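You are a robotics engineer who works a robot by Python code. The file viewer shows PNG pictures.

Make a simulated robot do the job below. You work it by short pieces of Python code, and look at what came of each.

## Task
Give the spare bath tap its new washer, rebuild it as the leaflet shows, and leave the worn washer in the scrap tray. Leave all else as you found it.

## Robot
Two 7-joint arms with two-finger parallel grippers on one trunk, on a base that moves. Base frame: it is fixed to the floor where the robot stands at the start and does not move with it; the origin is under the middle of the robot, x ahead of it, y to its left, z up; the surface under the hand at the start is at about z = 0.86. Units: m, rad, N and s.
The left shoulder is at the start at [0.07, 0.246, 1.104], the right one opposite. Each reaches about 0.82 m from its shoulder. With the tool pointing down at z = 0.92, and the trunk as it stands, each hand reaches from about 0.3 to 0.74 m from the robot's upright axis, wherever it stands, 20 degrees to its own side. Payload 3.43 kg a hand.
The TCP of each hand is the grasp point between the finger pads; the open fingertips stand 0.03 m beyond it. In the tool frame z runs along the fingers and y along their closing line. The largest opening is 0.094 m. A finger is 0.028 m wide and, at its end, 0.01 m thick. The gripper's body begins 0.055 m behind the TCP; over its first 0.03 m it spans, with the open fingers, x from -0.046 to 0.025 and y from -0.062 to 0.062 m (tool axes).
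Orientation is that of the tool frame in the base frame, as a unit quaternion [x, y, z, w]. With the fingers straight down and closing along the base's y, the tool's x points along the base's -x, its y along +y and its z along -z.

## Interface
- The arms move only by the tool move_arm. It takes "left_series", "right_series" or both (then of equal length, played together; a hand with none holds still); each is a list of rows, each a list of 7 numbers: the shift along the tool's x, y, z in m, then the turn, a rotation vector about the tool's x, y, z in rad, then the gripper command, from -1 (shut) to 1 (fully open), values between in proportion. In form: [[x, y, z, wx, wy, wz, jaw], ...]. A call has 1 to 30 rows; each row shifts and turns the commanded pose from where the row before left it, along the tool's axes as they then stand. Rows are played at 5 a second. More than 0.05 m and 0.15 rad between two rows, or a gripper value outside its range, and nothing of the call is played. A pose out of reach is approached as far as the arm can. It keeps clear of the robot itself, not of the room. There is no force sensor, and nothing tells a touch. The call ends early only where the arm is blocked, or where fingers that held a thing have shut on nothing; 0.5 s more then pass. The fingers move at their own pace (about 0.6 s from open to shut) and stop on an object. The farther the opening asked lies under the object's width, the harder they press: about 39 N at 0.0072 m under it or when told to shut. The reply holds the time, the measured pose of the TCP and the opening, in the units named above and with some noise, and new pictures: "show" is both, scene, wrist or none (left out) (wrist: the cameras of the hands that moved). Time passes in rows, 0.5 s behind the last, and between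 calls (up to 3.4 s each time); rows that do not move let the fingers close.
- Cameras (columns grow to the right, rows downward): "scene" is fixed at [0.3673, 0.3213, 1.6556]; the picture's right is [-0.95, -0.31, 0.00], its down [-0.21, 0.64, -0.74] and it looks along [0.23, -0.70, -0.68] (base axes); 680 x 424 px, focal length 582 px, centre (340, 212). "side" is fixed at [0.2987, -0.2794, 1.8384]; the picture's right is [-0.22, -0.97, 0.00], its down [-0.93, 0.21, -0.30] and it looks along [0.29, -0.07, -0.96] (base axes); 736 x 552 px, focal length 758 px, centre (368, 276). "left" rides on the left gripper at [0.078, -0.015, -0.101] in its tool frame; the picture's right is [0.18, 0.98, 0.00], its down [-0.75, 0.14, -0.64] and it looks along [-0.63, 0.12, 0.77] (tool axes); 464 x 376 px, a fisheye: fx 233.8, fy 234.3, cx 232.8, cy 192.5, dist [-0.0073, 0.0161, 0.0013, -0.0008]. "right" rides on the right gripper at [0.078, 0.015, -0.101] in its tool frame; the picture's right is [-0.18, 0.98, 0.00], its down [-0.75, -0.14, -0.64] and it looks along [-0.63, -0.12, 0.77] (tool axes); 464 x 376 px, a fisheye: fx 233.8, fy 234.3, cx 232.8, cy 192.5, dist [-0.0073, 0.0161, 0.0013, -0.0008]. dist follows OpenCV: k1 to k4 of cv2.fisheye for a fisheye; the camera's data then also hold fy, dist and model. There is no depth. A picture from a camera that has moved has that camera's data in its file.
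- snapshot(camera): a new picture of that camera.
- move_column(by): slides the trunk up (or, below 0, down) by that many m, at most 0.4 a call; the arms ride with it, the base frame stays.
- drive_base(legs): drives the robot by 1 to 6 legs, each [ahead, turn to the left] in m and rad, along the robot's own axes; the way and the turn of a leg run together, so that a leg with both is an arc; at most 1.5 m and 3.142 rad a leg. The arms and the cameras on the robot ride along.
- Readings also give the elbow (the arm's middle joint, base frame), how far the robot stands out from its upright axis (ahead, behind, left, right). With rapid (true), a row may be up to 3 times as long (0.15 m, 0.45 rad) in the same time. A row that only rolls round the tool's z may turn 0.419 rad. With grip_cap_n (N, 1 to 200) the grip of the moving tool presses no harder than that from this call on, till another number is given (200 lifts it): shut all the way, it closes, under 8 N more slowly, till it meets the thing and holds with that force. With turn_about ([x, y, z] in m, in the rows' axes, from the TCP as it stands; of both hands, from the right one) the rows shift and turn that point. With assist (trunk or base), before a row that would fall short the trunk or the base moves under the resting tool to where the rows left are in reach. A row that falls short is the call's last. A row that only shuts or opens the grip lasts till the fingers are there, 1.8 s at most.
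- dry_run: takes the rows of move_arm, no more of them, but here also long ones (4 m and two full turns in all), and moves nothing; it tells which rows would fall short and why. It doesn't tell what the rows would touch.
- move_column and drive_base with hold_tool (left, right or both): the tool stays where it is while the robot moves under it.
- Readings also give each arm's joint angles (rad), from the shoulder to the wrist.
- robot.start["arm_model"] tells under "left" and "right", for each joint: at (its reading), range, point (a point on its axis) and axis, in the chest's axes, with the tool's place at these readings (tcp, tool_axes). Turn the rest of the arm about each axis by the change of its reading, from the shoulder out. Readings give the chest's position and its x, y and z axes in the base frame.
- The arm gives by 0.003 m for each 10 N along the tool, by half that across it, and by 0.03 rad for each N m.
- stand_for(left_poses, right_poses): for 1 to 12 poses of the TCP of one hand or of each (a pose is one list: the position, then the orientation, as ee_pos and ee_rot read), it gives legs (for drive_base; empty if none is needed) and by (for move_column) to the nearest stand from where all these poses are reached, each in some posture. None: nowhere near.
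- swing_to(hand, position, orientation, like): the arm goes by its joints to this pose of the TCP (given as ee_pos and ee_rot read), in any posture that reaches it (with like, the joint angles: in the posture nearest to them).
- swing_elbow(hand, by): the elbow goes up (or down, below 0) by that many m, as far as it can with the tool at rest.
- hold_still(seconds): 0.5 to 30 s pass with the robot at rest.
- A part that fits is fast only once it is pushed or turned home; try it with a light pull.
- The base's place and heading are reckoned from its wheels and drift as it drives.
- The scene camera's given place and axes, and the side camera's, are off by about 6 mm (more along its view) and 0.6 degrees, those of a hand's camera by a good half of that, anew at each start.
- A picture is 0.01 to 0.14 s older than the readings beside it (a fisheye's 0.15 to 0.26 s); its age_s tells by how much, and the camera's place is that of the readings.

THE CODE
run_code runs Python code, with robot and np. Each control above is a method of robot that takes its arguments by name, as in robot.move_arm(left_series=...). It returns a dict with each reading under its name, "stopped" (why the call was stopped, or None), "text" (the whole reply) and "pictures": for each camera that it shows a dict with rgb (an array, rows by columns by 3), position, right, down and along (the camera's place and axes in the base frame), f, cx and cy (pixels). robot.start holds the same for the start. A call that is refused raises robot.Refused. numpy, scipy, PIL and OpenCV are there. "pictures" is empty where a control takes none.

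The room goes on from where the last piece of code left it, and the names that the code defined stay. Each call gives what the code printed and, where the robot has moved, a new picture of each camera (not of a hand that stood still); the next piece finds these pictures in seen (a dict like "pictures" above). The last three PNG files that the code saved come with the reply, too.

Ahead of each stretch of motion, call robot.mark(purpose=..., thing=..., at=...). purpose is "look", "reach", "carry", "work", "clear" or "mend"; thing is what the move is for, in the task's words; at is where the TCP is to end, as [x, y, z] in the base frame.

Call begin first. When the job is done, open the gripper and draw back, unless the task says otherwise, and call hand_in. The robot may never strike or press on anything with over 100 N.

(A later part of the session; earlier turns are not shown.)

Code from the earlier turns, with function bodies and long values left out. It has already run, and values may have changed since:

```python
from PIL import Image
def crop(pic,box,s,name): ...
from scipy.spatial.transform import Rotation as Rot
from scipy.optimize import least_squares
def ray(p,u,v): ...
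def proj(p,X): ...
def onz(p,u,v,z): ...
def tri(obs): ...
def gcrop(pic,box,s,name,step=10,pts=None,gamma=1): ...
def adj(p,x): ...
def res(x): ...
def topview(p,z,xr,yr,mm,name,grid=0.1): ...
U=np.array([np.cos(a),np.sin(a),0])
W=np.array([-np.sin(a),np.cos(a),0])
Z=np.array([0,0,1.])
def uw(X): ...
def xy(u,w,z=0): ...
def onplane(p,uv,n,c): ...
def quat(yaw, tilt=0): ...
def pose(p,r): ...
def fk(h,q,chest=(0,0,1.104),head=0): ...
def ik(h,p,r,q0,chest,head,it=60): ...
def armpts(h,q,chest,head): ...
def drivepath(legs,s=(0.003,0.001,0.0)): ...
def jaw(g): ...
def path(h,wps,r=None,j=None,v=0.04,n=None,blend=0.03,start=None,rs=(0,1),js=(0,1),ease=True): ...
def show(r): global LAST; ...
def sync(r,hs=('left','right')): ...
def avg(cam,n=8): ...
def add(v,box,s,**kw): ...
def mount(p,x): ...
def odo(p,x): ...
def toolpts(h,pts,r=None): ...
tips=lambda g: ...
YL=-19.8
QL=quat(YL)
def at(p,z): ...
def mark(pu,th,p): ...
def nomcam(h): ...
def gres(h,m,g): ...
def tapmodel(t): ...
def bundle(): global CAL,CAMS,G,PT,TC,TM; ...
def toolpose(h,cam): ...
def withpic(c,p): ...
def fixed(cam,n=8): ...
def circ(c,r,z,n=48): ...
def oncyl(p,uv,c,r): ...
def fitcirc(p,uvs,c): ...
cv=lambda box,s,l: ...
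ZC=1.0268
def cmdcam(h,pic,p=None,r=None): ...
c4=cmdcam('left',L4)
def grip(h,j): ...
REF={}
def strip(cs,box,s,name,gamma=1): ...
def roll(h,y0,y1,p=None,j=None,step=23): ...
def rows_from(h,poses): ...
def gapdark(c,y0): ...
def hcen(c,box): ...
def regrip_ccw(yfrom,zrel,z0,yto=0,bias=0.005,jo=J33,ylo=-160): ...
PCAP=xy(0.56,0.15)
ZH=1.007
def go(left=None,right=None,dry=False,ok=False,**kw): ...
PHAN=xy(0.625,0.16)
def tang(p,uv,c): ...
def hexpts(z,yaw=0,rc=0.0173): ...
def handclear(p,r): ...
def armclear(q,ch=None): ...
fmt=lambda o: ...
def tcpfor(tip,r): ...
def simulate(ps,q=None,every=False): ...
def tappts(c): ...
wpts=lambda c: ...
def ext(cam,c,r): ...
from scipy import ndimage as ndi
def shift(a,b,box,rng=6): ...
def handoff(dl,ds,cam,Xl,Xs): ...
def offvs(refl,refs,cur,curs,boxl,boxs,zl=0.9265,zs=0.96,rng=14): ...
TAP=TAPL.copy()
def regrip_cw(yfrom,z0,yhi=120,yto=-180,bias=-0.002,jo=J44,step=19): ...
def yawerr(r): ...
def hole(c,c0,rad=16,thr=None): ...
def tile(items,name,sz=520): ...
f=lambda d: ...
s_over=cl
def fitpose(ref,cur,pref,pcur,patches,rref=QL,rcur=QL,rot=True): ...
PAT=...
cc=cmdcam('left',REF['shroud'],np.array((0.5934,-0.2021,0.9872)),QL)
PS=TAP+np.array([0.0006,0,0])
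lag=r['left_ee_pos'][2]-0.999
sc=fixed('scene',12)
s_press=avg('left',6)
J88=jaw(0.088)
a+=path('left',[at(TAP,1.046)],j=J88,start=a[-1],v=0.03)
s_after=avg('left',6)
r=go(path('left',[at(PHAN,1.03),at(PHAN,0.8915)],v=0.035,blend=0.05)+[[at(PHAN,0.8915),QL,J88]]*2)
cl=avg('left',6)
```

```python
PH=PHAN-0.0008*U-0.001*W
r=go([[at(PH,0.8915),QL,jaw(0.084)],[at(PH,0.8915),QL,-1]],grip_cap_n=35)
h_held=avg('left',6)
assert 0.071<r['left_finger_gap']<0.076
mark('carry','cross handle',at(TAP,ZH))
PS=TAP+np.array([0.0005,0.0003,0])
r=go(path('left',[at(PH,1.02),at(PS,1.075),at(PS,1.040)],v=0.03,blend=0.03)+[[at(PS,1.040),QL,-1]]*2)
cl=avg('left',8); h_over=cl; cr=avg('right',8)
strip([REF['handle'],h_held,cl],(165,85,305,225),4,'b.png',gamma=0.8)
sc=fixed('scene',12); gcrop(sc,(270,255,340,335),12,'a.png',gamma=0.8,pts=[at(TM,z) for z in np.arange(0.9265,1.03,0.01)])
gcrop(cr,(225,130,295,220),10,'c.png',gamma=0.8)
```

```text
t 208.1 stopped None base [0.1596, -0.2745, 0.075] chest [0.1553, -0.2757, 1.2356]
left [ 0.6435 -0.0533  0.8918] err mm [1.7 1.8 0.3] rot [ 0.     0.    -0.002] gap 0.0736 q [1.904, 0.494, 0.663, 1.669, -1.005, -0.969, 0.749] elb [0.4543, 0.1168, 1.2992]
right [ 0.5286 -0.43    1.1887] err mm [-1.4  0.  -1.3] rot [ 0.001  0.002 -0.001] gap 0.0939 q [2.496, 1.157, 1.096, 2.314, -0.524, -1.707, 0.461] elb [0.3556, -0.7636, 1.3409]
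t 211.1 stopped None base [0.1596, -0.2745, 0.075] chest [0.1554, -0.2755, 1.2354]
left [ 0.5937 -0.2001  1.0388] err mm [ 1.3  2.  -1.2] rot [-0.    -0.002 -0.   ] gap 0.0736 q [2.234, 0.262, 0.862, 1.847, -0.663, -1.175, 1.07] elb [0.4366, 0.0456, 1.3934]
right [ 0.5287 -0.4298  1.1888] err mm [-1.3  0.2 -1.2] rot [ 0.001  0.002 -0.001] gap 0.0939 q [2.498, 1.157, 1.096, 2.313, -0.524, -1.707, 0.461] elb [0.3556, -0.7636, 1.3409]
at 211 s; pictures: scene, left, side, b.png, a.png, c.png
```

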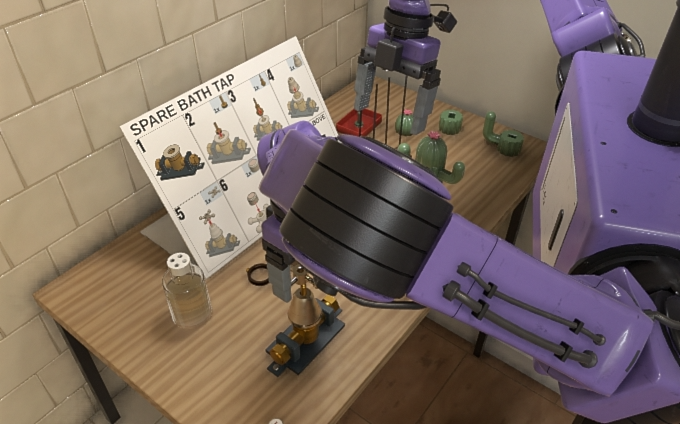

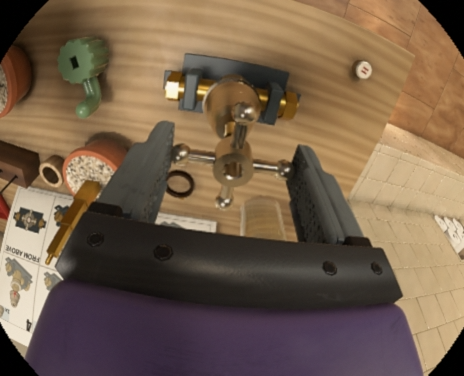

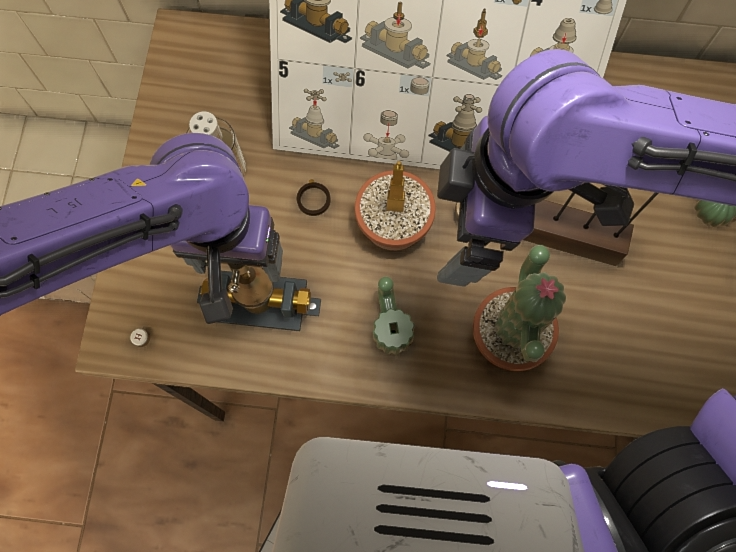

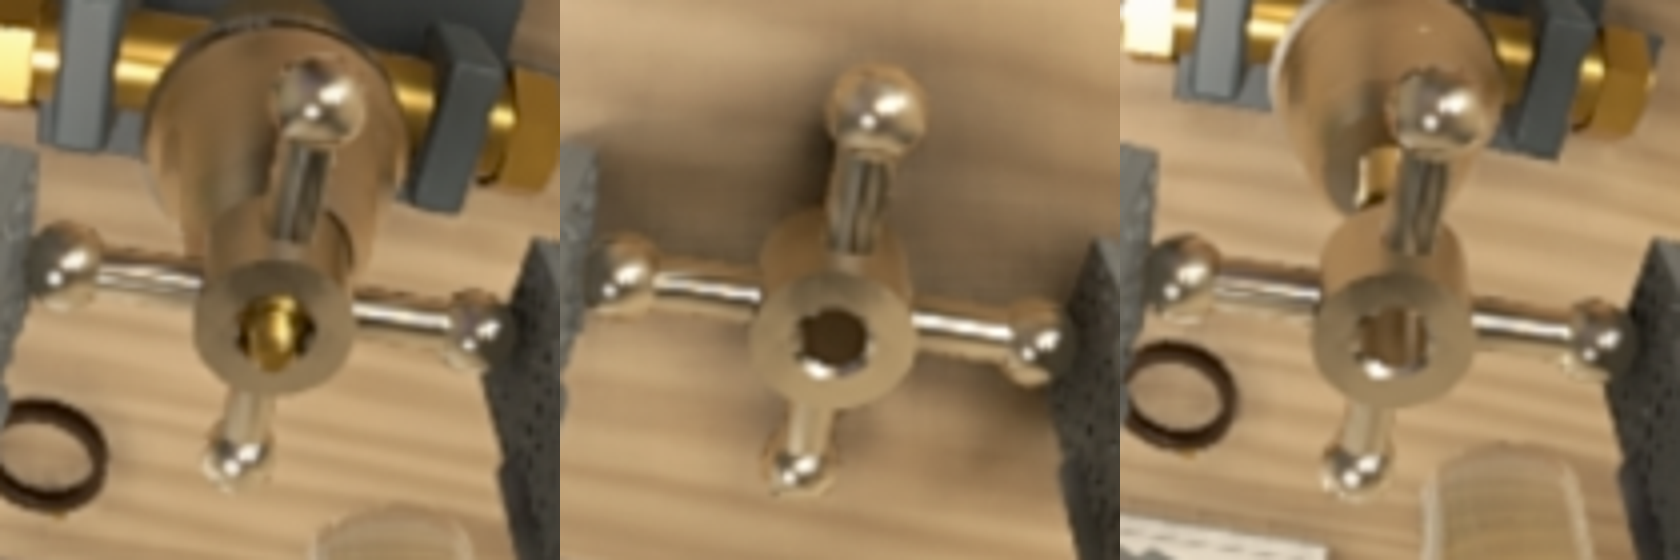

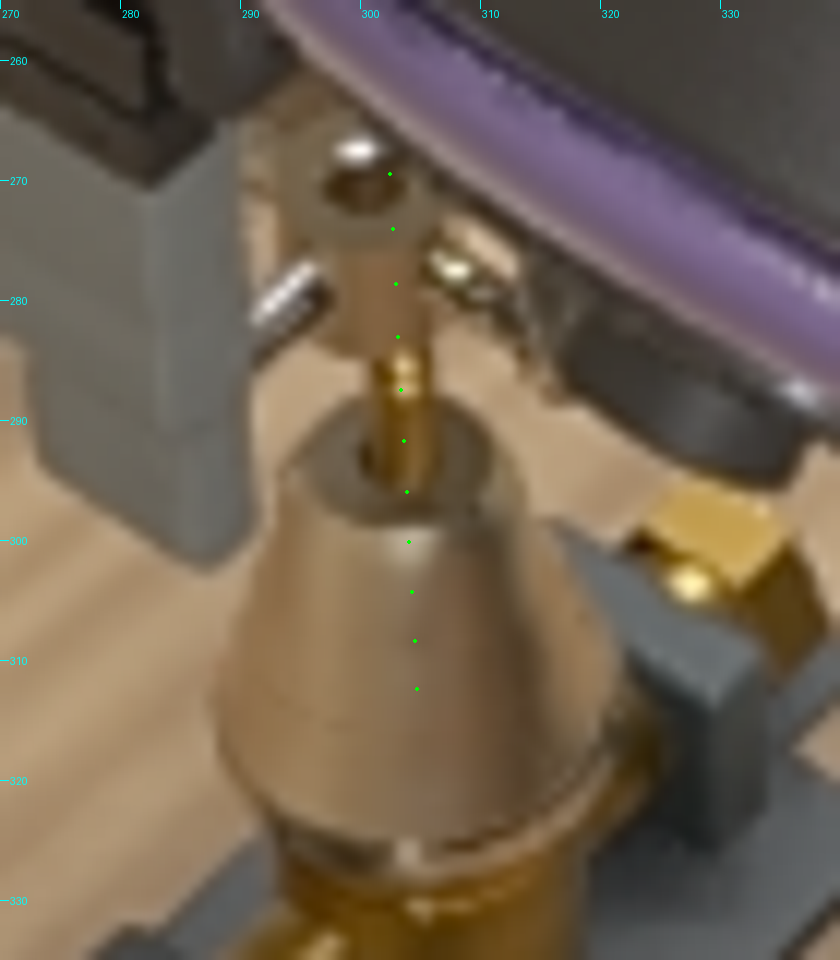

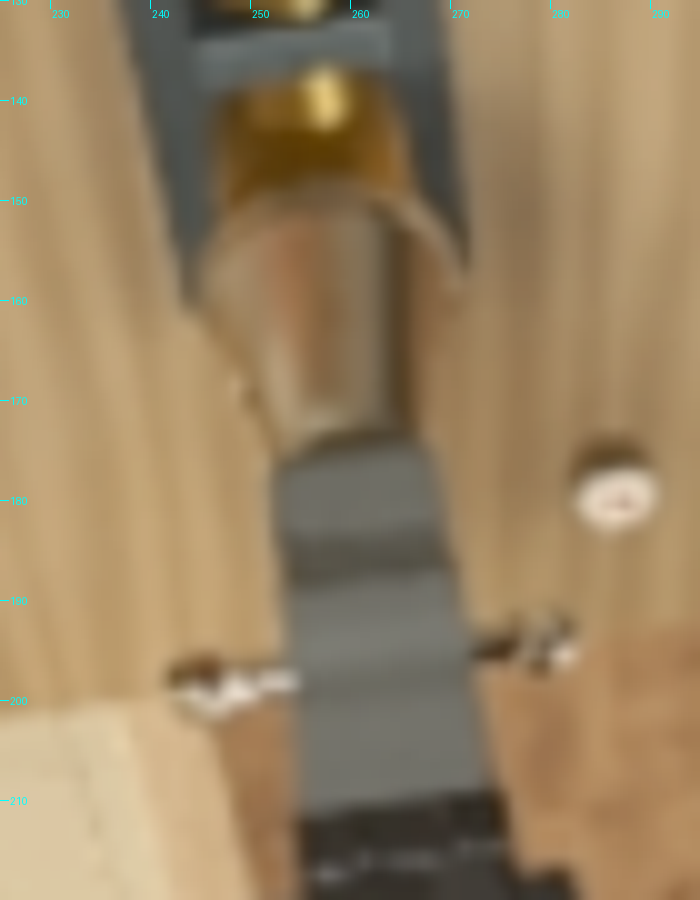

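```python
Image.fromarray(np.hstack([REF['handle']['rgb'],h_over['rgb']])).resize((1856,752),Image.BICUBIC).save('a.png')
PAT2=[((42,36,100,100),0.875),((170,50,300,80),0.864),((368,60,396,90),0.868),((55,152,125,200),0.905),((152,76,182,112),0.895),((290,98,312,135),0.895)]
for rot in (True,False):
    print(fitpose(REF['handle'],h_over,(0.5923,-0.2028,1.0085),(0.5937,-0.2001,1.0388),PAT2,rot=rot))
PAT3=[((55,35,110,120),0.875),((180,50,295,76),0.864),((352,58,380,86),0.868),((65,145,135,195),0.905),((162,70,186,106),0.895),((283,92,305,125),0.895)]
print(fitpose(s_over,h_over,(0.5925,-0.2022,1.0376),(0.5937,-0.2001,1.0388),PAT3,rot=False))
for box in ((172,142,215,166),(252,158,292,180),(232,100,256,140),(215,185,236,208)):
    print(shift(REF['handle'],h_over,box,5))
cc=cmdcam('left',h_over); 
print(proj(cc,at(PS,1.025))-proj(cc,at(PS,1.024)),proj(cc,at(PS,1.025)+0.001*U)-proj(cc,at(PS,1.025)),proj(cc,at(PS,1.025)+0.001*W)-proj(cc,at(PS,1.025)))
for cam in (sc,cmdcam('right',cr)):
    print([ (proj(cam,at(PS,1.02)+0.001*d)-proj(cam,at(PS,1.02))).round(3) for d in (U,W,Z)])
```

```text
(array([ 0.5945, -0.201 ,  1.0401]), array([-0.0057, -0.0008, -0.003 ]), np.float64(0.04453779047214648))
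(array([ 0.5945, -0.2021,  1.0405]), array([-0., -0., -0.]), np.float64(0.04618149954724833))
(array([ 0.5943, -0.2005,  1.0408]), array([-0., -0.,  0.]), np.float64(0.0284428265512001))
(array([-0.7441,  3.0549]), np.float64(0.8628268125237624))
(array([-0.0042,  2.5557]), np.float64(0.9509871191675144))
(array([-0.3303,  2.4679]), np.float64(0.703571114043629))
(array([-0.1807,  2.8767]), np.float64(0.9113995445089479))
[0.0042 0.9707] [-0.3213  1.4746] [1.764 0.269]
[array([-0.527, -0.317]), array([-0.444,  0.41 ]), array([-0.024, -0.458])]
[array([-0.554,  0.083]), array([0.05 , 0.334]), array([0.065, 0.446])]
at 211 s; pictures: a.png
```

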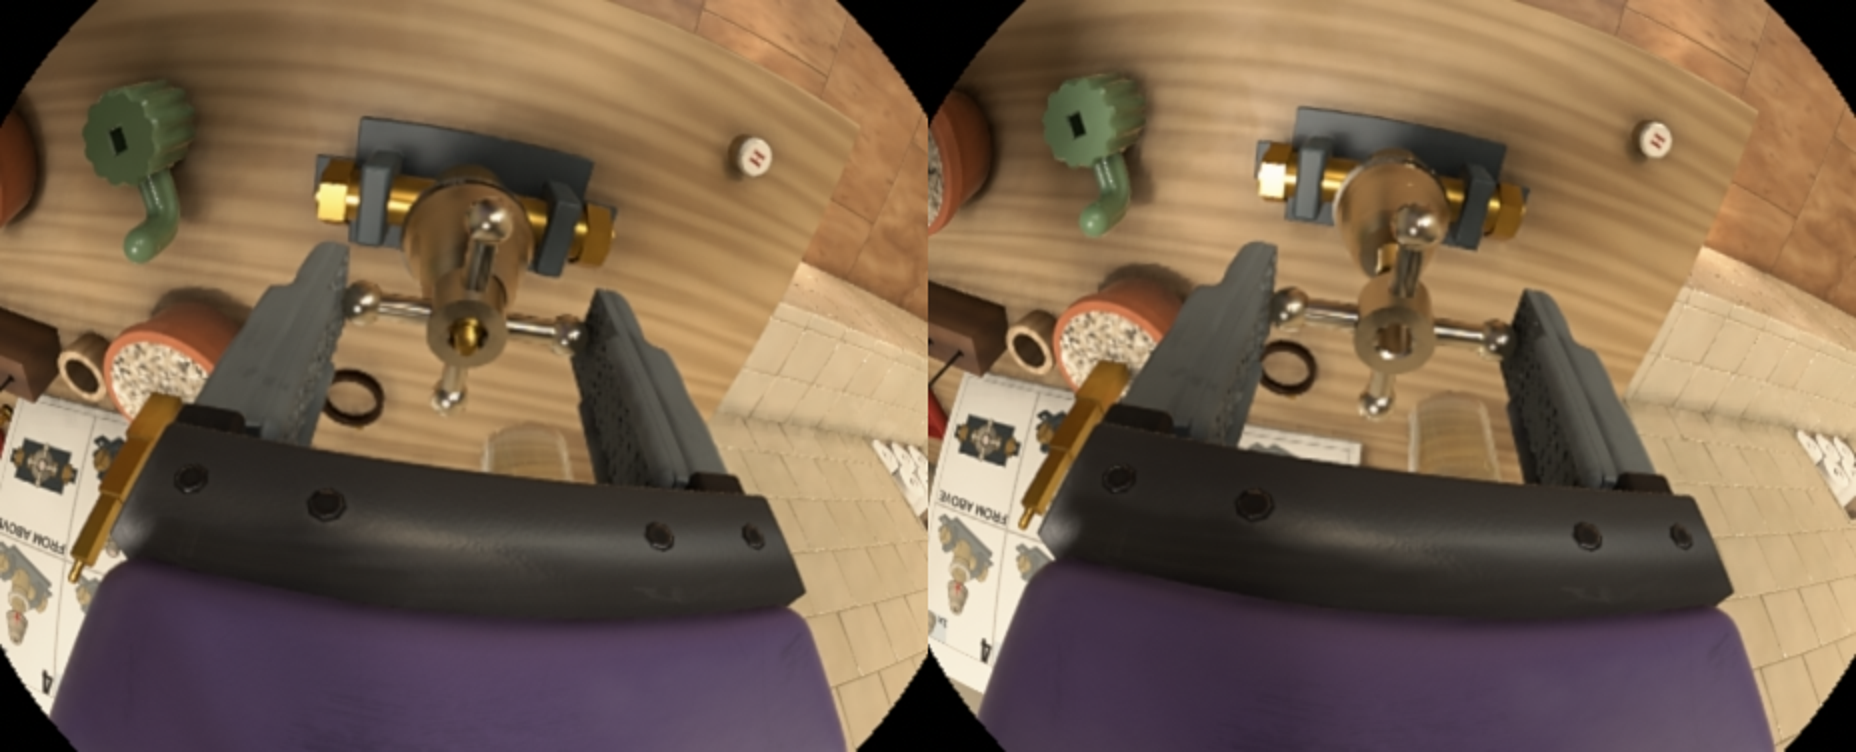

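```python
PS=PS-0.0031*U-0.0026*W
r=go([[at(PS,1.039),QL,-1],[at(PS,1.035),QL,-1],[at(PS,1.030),QL,-1],[at(PS,1.030),QL,-1]])
cl=avg('left',8); h_over2=cl; cr=avg('right',8)
print(fitpose(h_over,h_over2,(0,0,1.04),(-0.003,-0.001,1.03),PAT3,rot=False))
print(fitpose(REF['handle'],h_over2,(0.5923,-0.2028,1.0085),(0.5917,-0.2021,1.03),PAT2,rot=True))
sc=fixed('scene',12); gcrop(sc,(280,258,330,308),16,'a.png',gamma=0.8,pts=[at(TM,z) for z in np.arange(0.9265,1.03,0.01)])
```

```text
t 212.1 stopped None base [0.1596, -0.2745, 0.075] chest [0.1556, -0.2756, 1.2353]
left [ 0.5902 -0.2039  1.0297] err mm [ 1.6 -0.3 -0.3] rot [ 0.     0.002 -0.004] gap 0.0736 q [2.225, 0.248, 0.853, 1.855, -0.684, -1.147, 1.079] elb [0.443, 0.0453, 1.3942]
right [ 0.5289 -0.43    1.1887] err mm [-1.1  0.  -1.3] rot [ 0.001  0.002 -0.001] gap 0.0939 q [2.498, 1.157, 1.096, 2.313, -0.524, -1.707, 0.461] elb [0.3556, -0.7636, 1.3409]
(array([-0.0036, -0.0024,  1.0317]), array([ 0., -0., -0.]), np.float64(0.03488638448862823))
(array([ 0.5912, -0.2036,  1.0318]), array([-0.0047,  0.0003, -0.0031]), np.float64(0.04302566326914078))
at 212 s; pictures: scene, left, side, a.png
```

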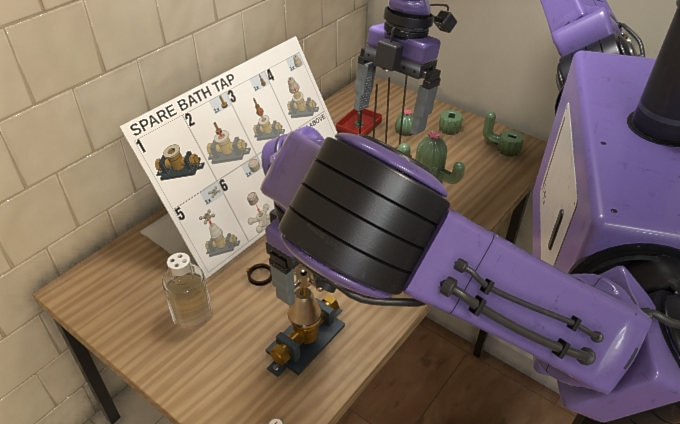

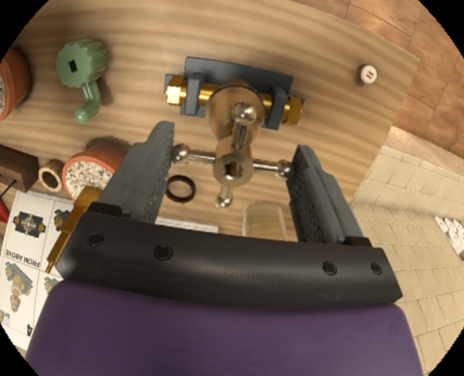

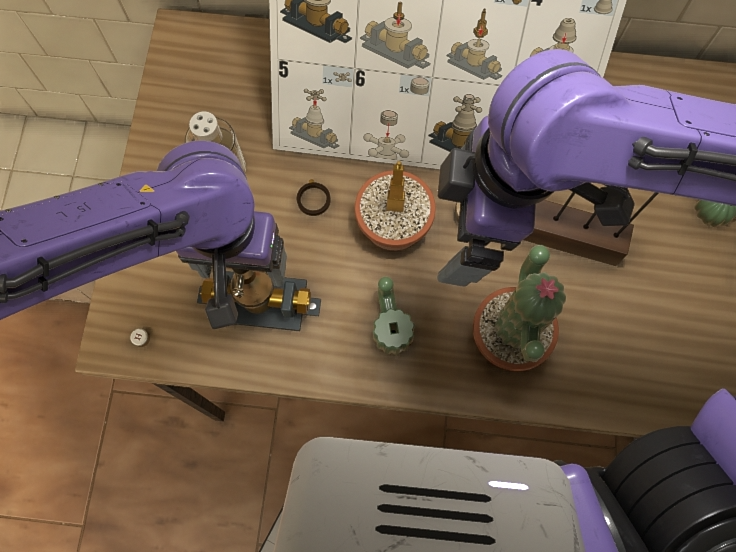

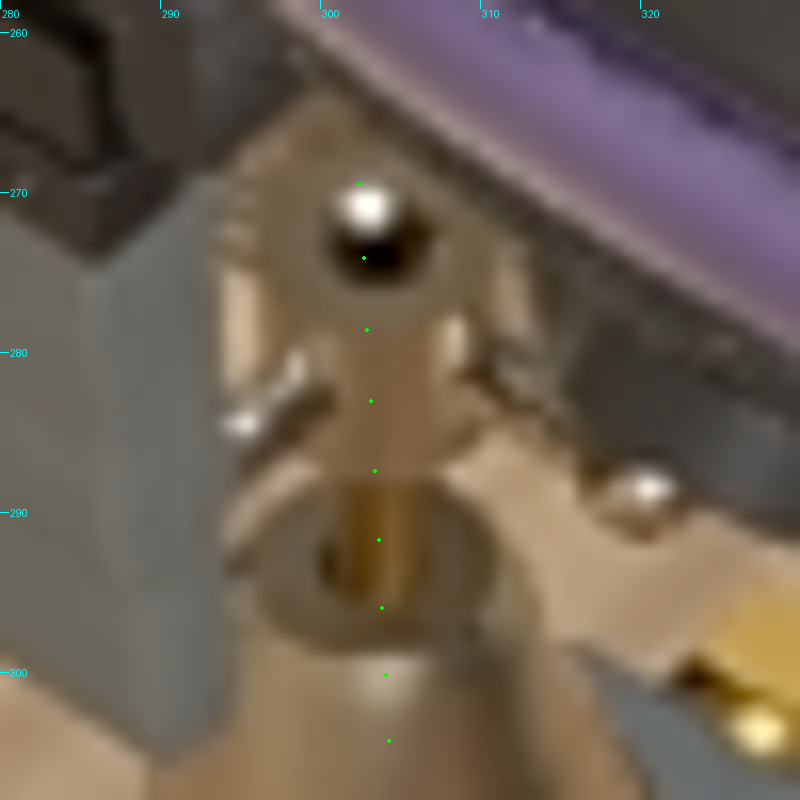

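```python
PS=PS+np.array([0.0004,0.0003,0])
r=go(path('left',[at(PS,1.019)],v=0.005))
if r['left_ee_pos'][2]-1.019<0.0022:
    r=go(path('left',[at(PS,1.004)],v=0.005)+[[at(PS,1.004),QL,-1]])
cl=avg('left',8); h_down=cl
strip([REF['handle'],cl],(165,85,305,225),6,'b.png',gamma=0.8)
sc=fixed('scene',12); gcrop(sc,(280,258,330,308),16,'a.png',gamma=0.8)
```

```text
t 213.3 stopped None base [0.1596, -0.2745, 0.075] chest [0.1558, -0.2743, 1.2347]
left [ 0.5921 -0.2028  1.0193] err mm [3.1 0.5 0.3] rot [ 0.002  0.002 -0.004] gap 0.0736 q [2.196, 0.248, 0.853, 1.85, -0.716, -1.138, 1.089] elb [0.445, 0.0434, 1.3874]
right [ 0.5304 -0.4293  1.1877] err mm [ 0.4  0.7 -2.3] rot [ 0.001  0.002 -0.001] gap 0.0939 q [2.498, 1.157, 1.096, 2.313, -0.522, -1.709, 0.461] elb [0.3556, -0.7636, 1.3409]
t 214.6 stopped None base [0.1596, -0.2745, 0.075] chest [0.1547, -0.2743, 1.2354]
left [ 0.5915 -0.202   1.0067] err mm [2.5 1.3 2.7] rot [ 0.002 -0.002 -0.004] gap 0.0736 q [2.176, 0.232, 0.834, 1.848, -0.747, -1.103, 1.089] elb [0.4508, 0.0397, 1.3815]
right [ 0.5288 -0.4293  1.1882] err mm [-1.2  0.7 -1.8] rot [ 0.001  0.002 -0.001] gap 0.0939 q [2.498, 1.157, 1.096, 2.313, -0.522, -1.707, 0.461] elb [0.3556, -0.7636, 1.3409]
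at 215 s; pictures: scene, left, side, b.png, a.png
```

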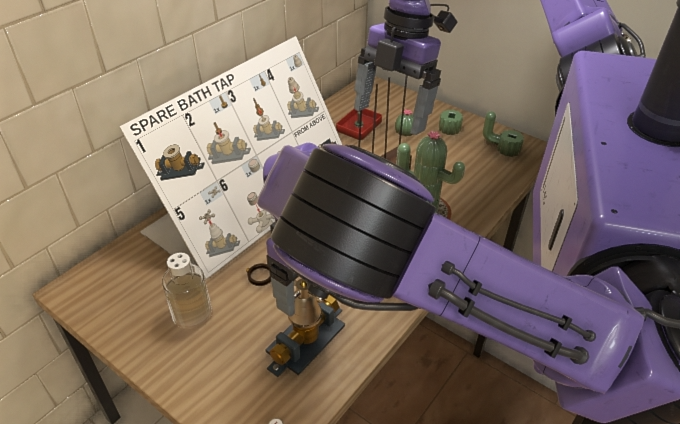

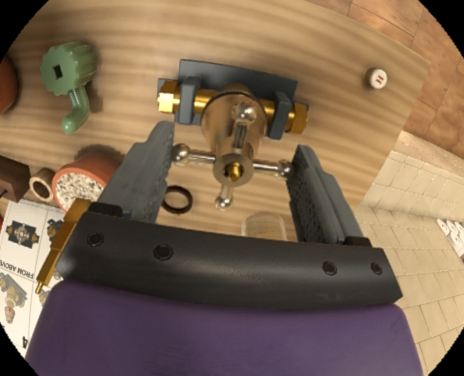

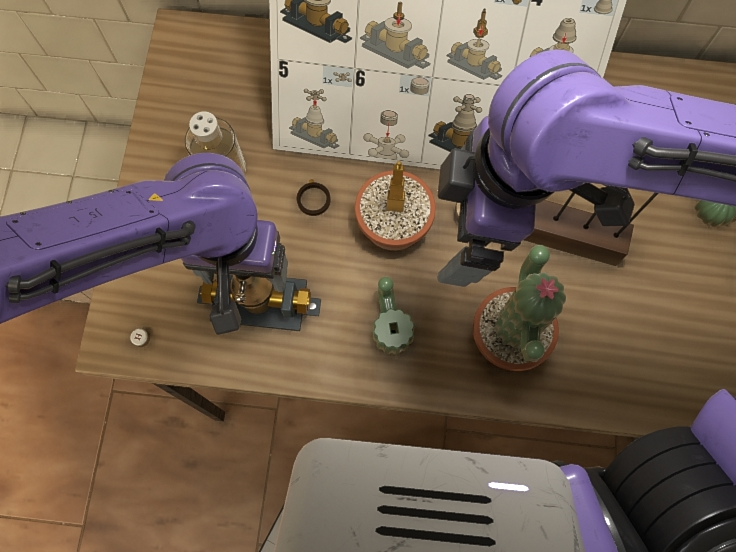

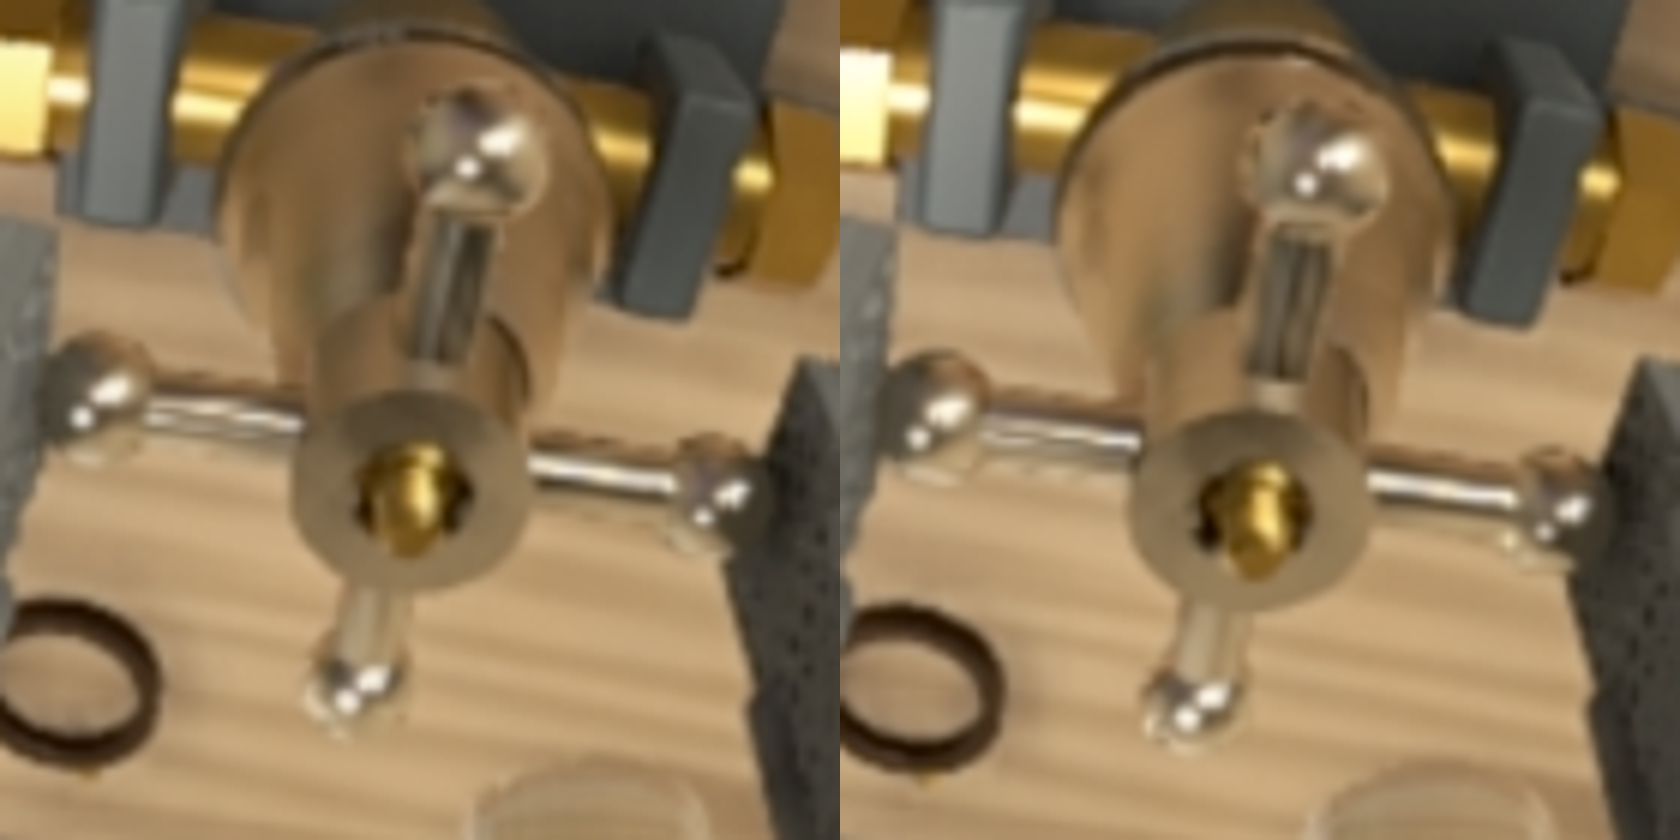

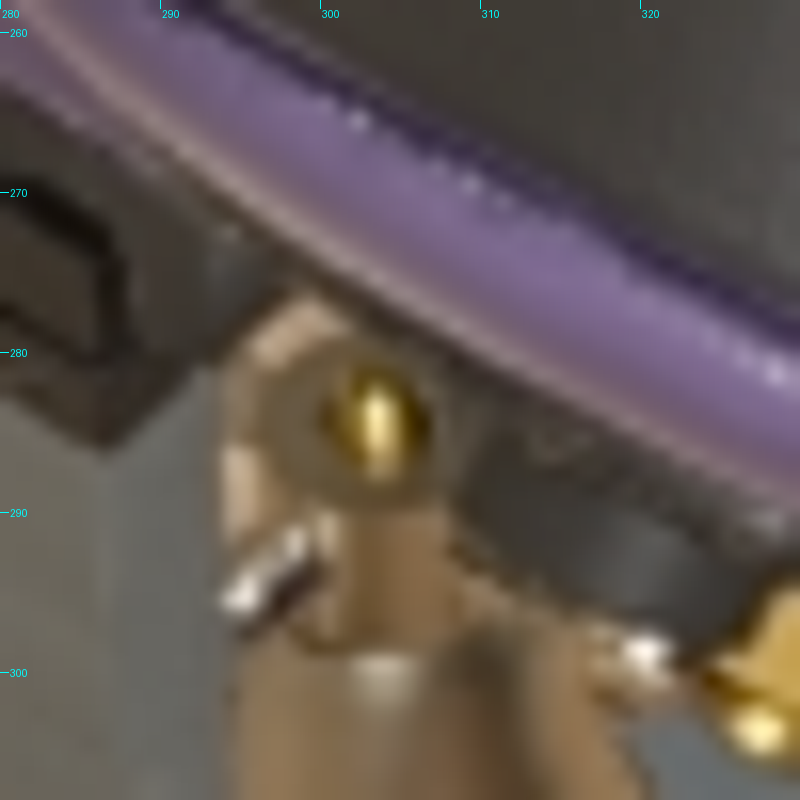

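```python
def ortho(cam,c,z,half=0.016,n=480):
    t=(np.arange(n)+.5)/n*2*half-half
    A,B=np.meshgrid(t,t)  # right = -W, down = -U  (seen from above, u up)
    P=at(c,z)+(-A.ravel())[:,None]*W+(-B.ravel())[:,None]*U
    q=proj(cam,P)
    im=np.stack([ndi.map_coordinates(cam['rgb'][...,k].astype(float),[q[:,1]-.5,q[:,0]-.5],order=3) for k in range(3)],-1).reshape(n,n,3)
    im=np.clip(im,0,255).astype(np.uint8); im[n//2,::6]=(0,255,0); im[::6,n//2]=(0,255,0); return im
ca=cmdcam('left',c4,np.array([0.5932,-0.2024,1.0272]),QL)
cb=cmdcam('left',h_held,np.array([0.6435,-0.0533,0.8918]),QL)
cd=cmdcam('left',REF['cap_tab'],np.array([0.5782,-0.042,0.8897]),QL)
Image.fromarray(np.hstack([ortho(ca,(0.5932,-0.2024),1.007),ortho(cb,PCAP,0.8705),ortho(cd,PCAP,0.8705)])).save('a.png')
print(PCAP)
p=at(TAP,1.027)
def big(y0,y1): return [[p,quat(YL+y),-1] for y in np.linspace(y0,y1,int(abs(y1-y0)/25)+2)[1:]]
r_=go([[p,QL,-1]]+big(0,135)+big(135,-245),dry=True)
print(robot.start['arm_model']['left'])
```

```text
[ 0.5782 -0.0425  0.    ]
23 rows: every row is in reach
{'at': [2.50751, -0.05271, 0.39497, 1.06622, 0.35622, -1.76697, 0.91961], 'range': [[-1.15192, 2.96706], [-0.40143, 2.56563], [-2.56563, 2.56563], [0.03491, 2.51327], [-2.86234, 2.86234], [-2.86234, 2.86234], [-3.00197, 3.00197]], 'point': [[0.0698, 0.1772, 0.0001], [0.0698, 0.2464, 0.0001], [0.1212, 0.2418, 0.0699], [0.2628, 0.2198, 0.2163], [0.3668, 0.1852, 0.2342], [0.5775, 0.1029, 0.2105], [0.5775, 0.1029, 0.1555]], 'axis': [[0.0, -1.0, 0.0001], [-0.8057, 0.0001, 0.5923], [-0.5915, 0.0526, -0.8046], [0.3387, 0.9217, -0.1888], [-0.9265, 0.3618, 0.1039], [-0.6887, -0.5249, 0.5001], [-0.0001, 0.0001, 1.0]], 'slides': [False, False, False, False, False, False, False], 'tcp': [0.5776, 0.1029, 0.0205], 'tool_axes': [[-1.0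, 0.0, -0.0001], [0.0, 1.0, -0.0001], [0.0001, -0.0001, -1.0]]}
at 215 s; pictures: scene, side, a.png
```

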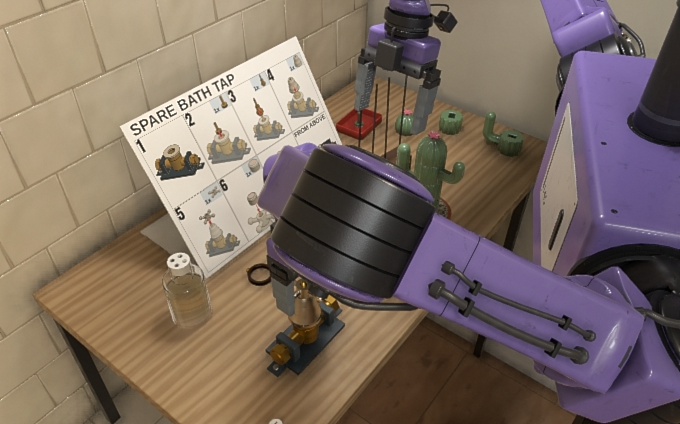

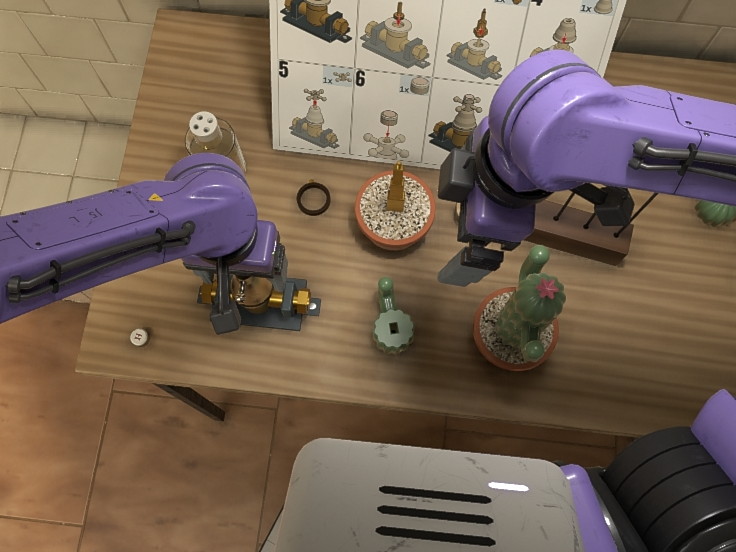

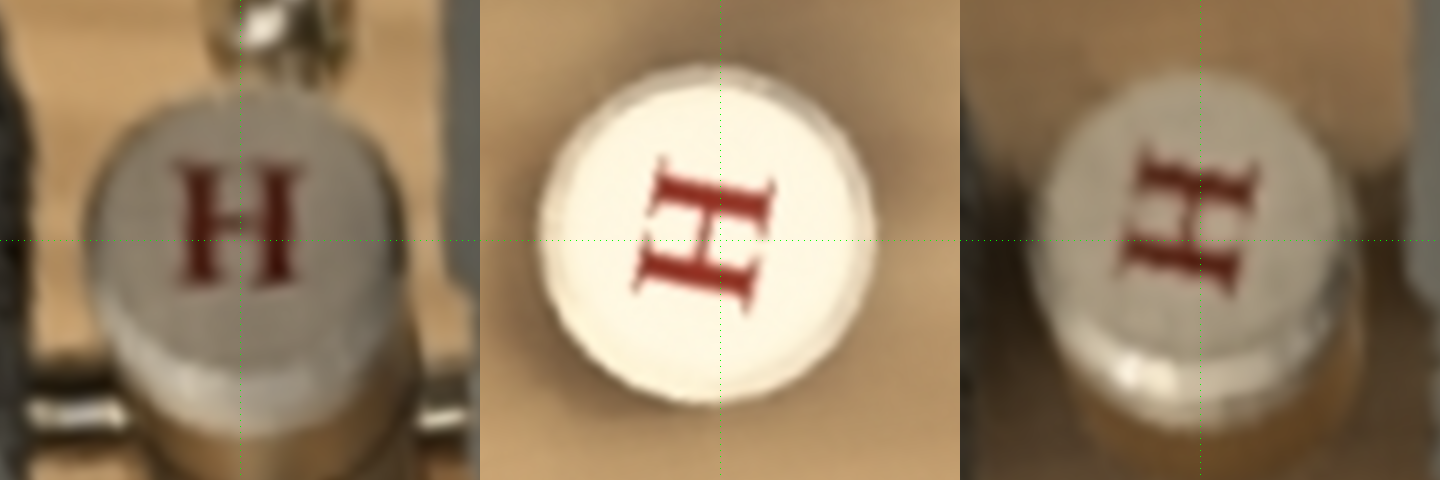

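```python
J36=jaw(0.036); Q33=quat(YL+33)
mark('clear','cross handle',at(TAP,1.04))
a=[[at(PS,1.0065),QL,jaw(0.092)]]
a+=path('left',[at(TAP,1.042)],start=a[-1],v=0.03)
r=go(a)
PC=PCAP-0.0008*U-0.0006*W
mark('reach','cap',at(PC,0.8915))
r=go(path('left',[at(PC,1.03),at(PC,0.8915)],r=Q33,j=J36,v=0.035,blend=0.05,js=(0.2,0.6),rs=(0.1,0.75))+[[at(PC,0.8915),Q33,J36]]*2)
cl=avg('left',8); k_pick=cl
strip([c4,REF['cap_tab'],cl],(180,110,290,200),5,'b.png',gamma=0.8)
cc=cmdcam('left',cl,at(PC,r['left_ee_pos'][2]),Q33)
Image.fromarray(ortho(cc,PC,0.8712)).save('a.png')
```

```text
t 215.9 stopped None base [0.1596, -0.2745, 0.075] chest [0.1547, -0.2745, 1.2353]
left [ 0.5948 -0.2015  1.044 ] err mm [2.9 0.9 2. ] rot [-0.001  0.006 -0.002] gap 0.0916 q [2.243, 0.262, 0.864, 1.843, -0.641, -1.185, 1.059] elb [0.4381, 0.0464, 1.3988]
right [ 0.5288 -0.4296  1.1882] err mm [-1.2  0.4 -1.8] rot [ 0.001  0.002 -0.001] gap 0.0939 q [2.498, 1.157, 1.096, 2.313, -0.522, -1.707, 0.461] elb [0.3556, -0.7636, 1.3409]
t 218.4 stopped None base [0.1596, -0.2745, 0.075] chest [0.1545, -0.2743, 1.235]
left [ 0.5778 -0.0408  0.8922] err mm [0.6 2.  0.7] rot [-0.003  0.006 -0.002] gap 0.0377 q [2.087, 0.483, 0.456, 1.939, -1.091, -0.768, 1.396] elb [0.436, 0.1166, 1.3419]
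right [ 0.5285 -0.4293  1.1883] err mm [-1.5  0.7 -1.7] rot [ 0.001  0.002 -0.001] gap 0.0939 q [2.498, 1.155, 1.096, 2.313, -0.52, -1.709, 0.461] elb [0.3571, -0.7616, 1.3381]
at 218 s; pictures: scene, left, side, b.png, a.png
```

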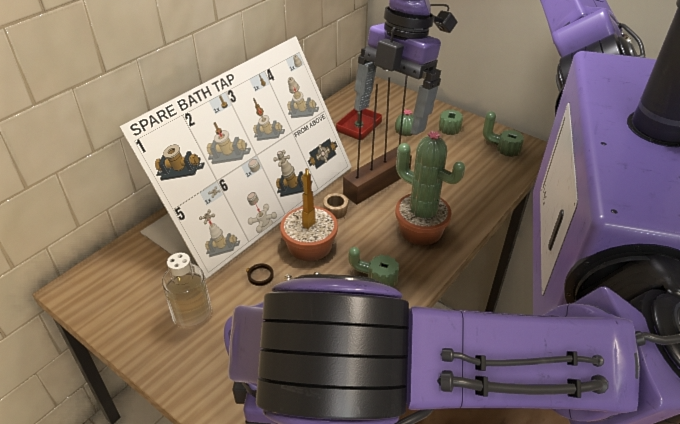

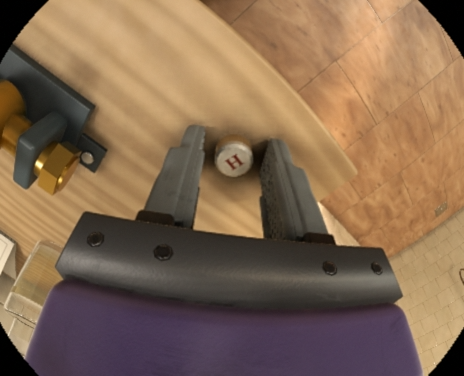

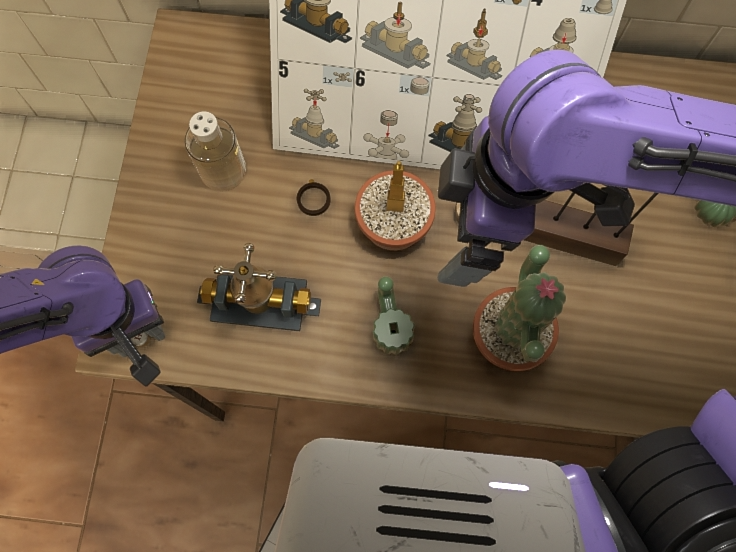

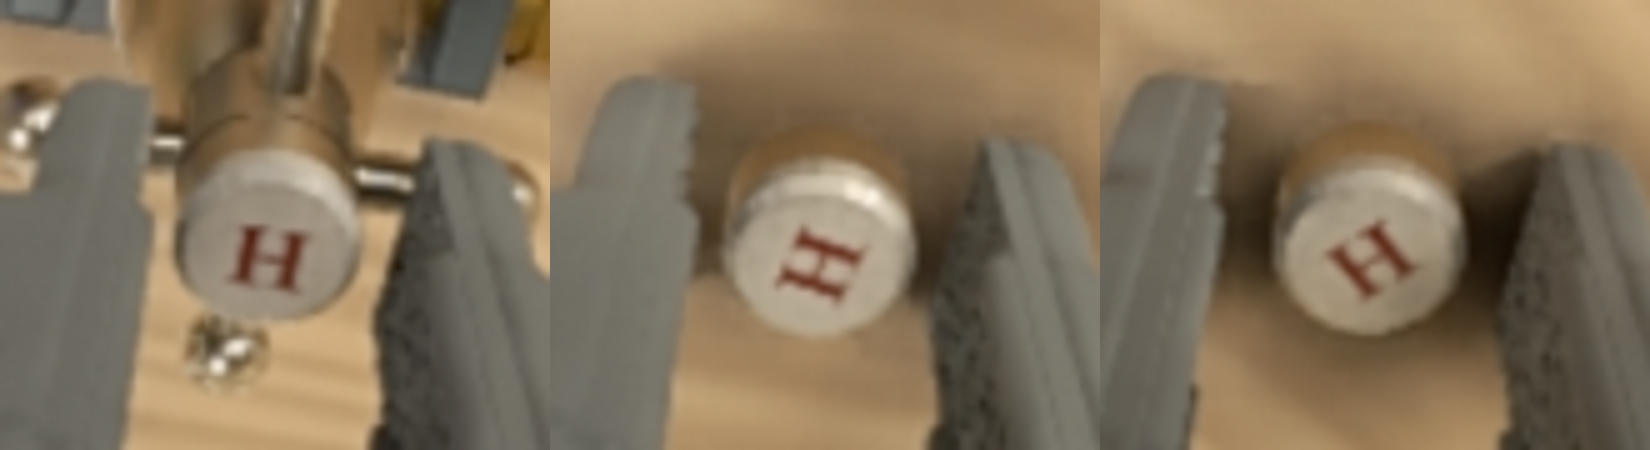

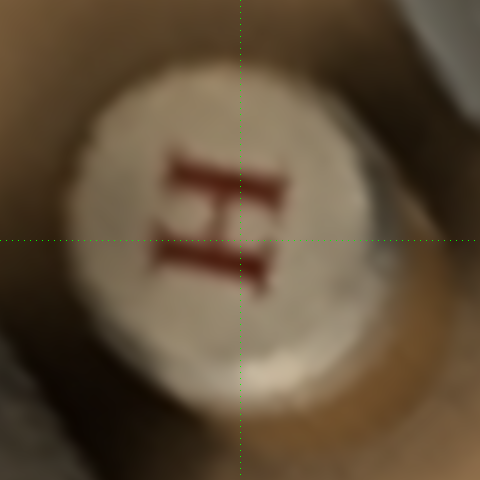

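```python
PC=PC+0.0008*(0.84*U+0.54*W)
r=go([[at(PC,0.8918),Q33,jaw(0.031)],[at(PC,0.8918),Q33,-1]],grip_cap_n=40)
k_held=avg('left',6)
assert 0.019<r['left_finger_gap']<0.023
Q135=quat(YL+135)
PS=TAP+np.array([-0.0005,-0.0008,0])
mark('carry','cap',at(TAP,ZC+0.003))
r=go(path('left',[at(PC,1.02),at(PS,1.08),at(PS,1.043)],r=Q135,v=0.03,blend=0.03,rs=(0.03,0.97),n=17)+[[at(PS,1.043),Q135,-1]]*2)
cl=avg('left',8); k_over=cl; cr=avg('right',8)
strip([REF['cap'],k_held,cl],(165,85,305,225),4,'b.png',gamma=0.8)
sc=fixed('scene',12); gcrop(sc,(275,250,335,310),14,'a.png',gamma=0.8,pts=[at(TM,z) for z in np.arange(0.9265,1.03,0.01)])
gcrop(cr,(235,160,290,220),14,'c.png',gamma=0.8)
```

```text
t 219.5 stopped None base [0.1596, -0.2745, 0.075] chest [0.1546, -0.2745, 1.2351]
left [ 0.5783 -0.0421  0.8924] err mm [0.3 0.5 0.6] rot [ 0.002 -0.002 -0.002] gap 0.0205 q [2.093, 0.48, 0.45, 1.943, -1.101, -0.759, 1.403] elb [0.4378, 0.1169, 1.3416]
right [ 0.5287 -0.4295  1.1882] err mm [-1.3  0.5 -1.8] rot [ 0.001  0.002 -0.001] gap 0.0939 q [2.498, 1.155, 1.096, 2.313, -0.522, -1.709, 0.461] elb [0.3594, -0.7617, 1.3389]
t 223.6 stopped None base [0.1596, -0.2745, 0.075] chest [0.1556, -0.2748, 1.2349]
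left [ 0.592  -0.2027  1.046 ] err mm [0.6 0.5 3. ] rot [-0.005  0.003 -0.002] gap 0.0205 q [2.583, -0.166, 0.496, 1.843, 0.044, -0.862, 2.801] elb [0.3827, -0.0726, 1.4624]
right [ 0.5287 -0.4315  1.1889] err mm [-1.3 -1.5 -1.1] rot [ 0.001  0.002 -0.001] gap 0.0939 q [2.498, 1.157, 1.096, 2.314, -0.524, -1.707, 0.461] elb [0.3594, -0.7617, 1.3389]
at 224 s; pictures: scene, left, side, b.png, a.png, c.png
```

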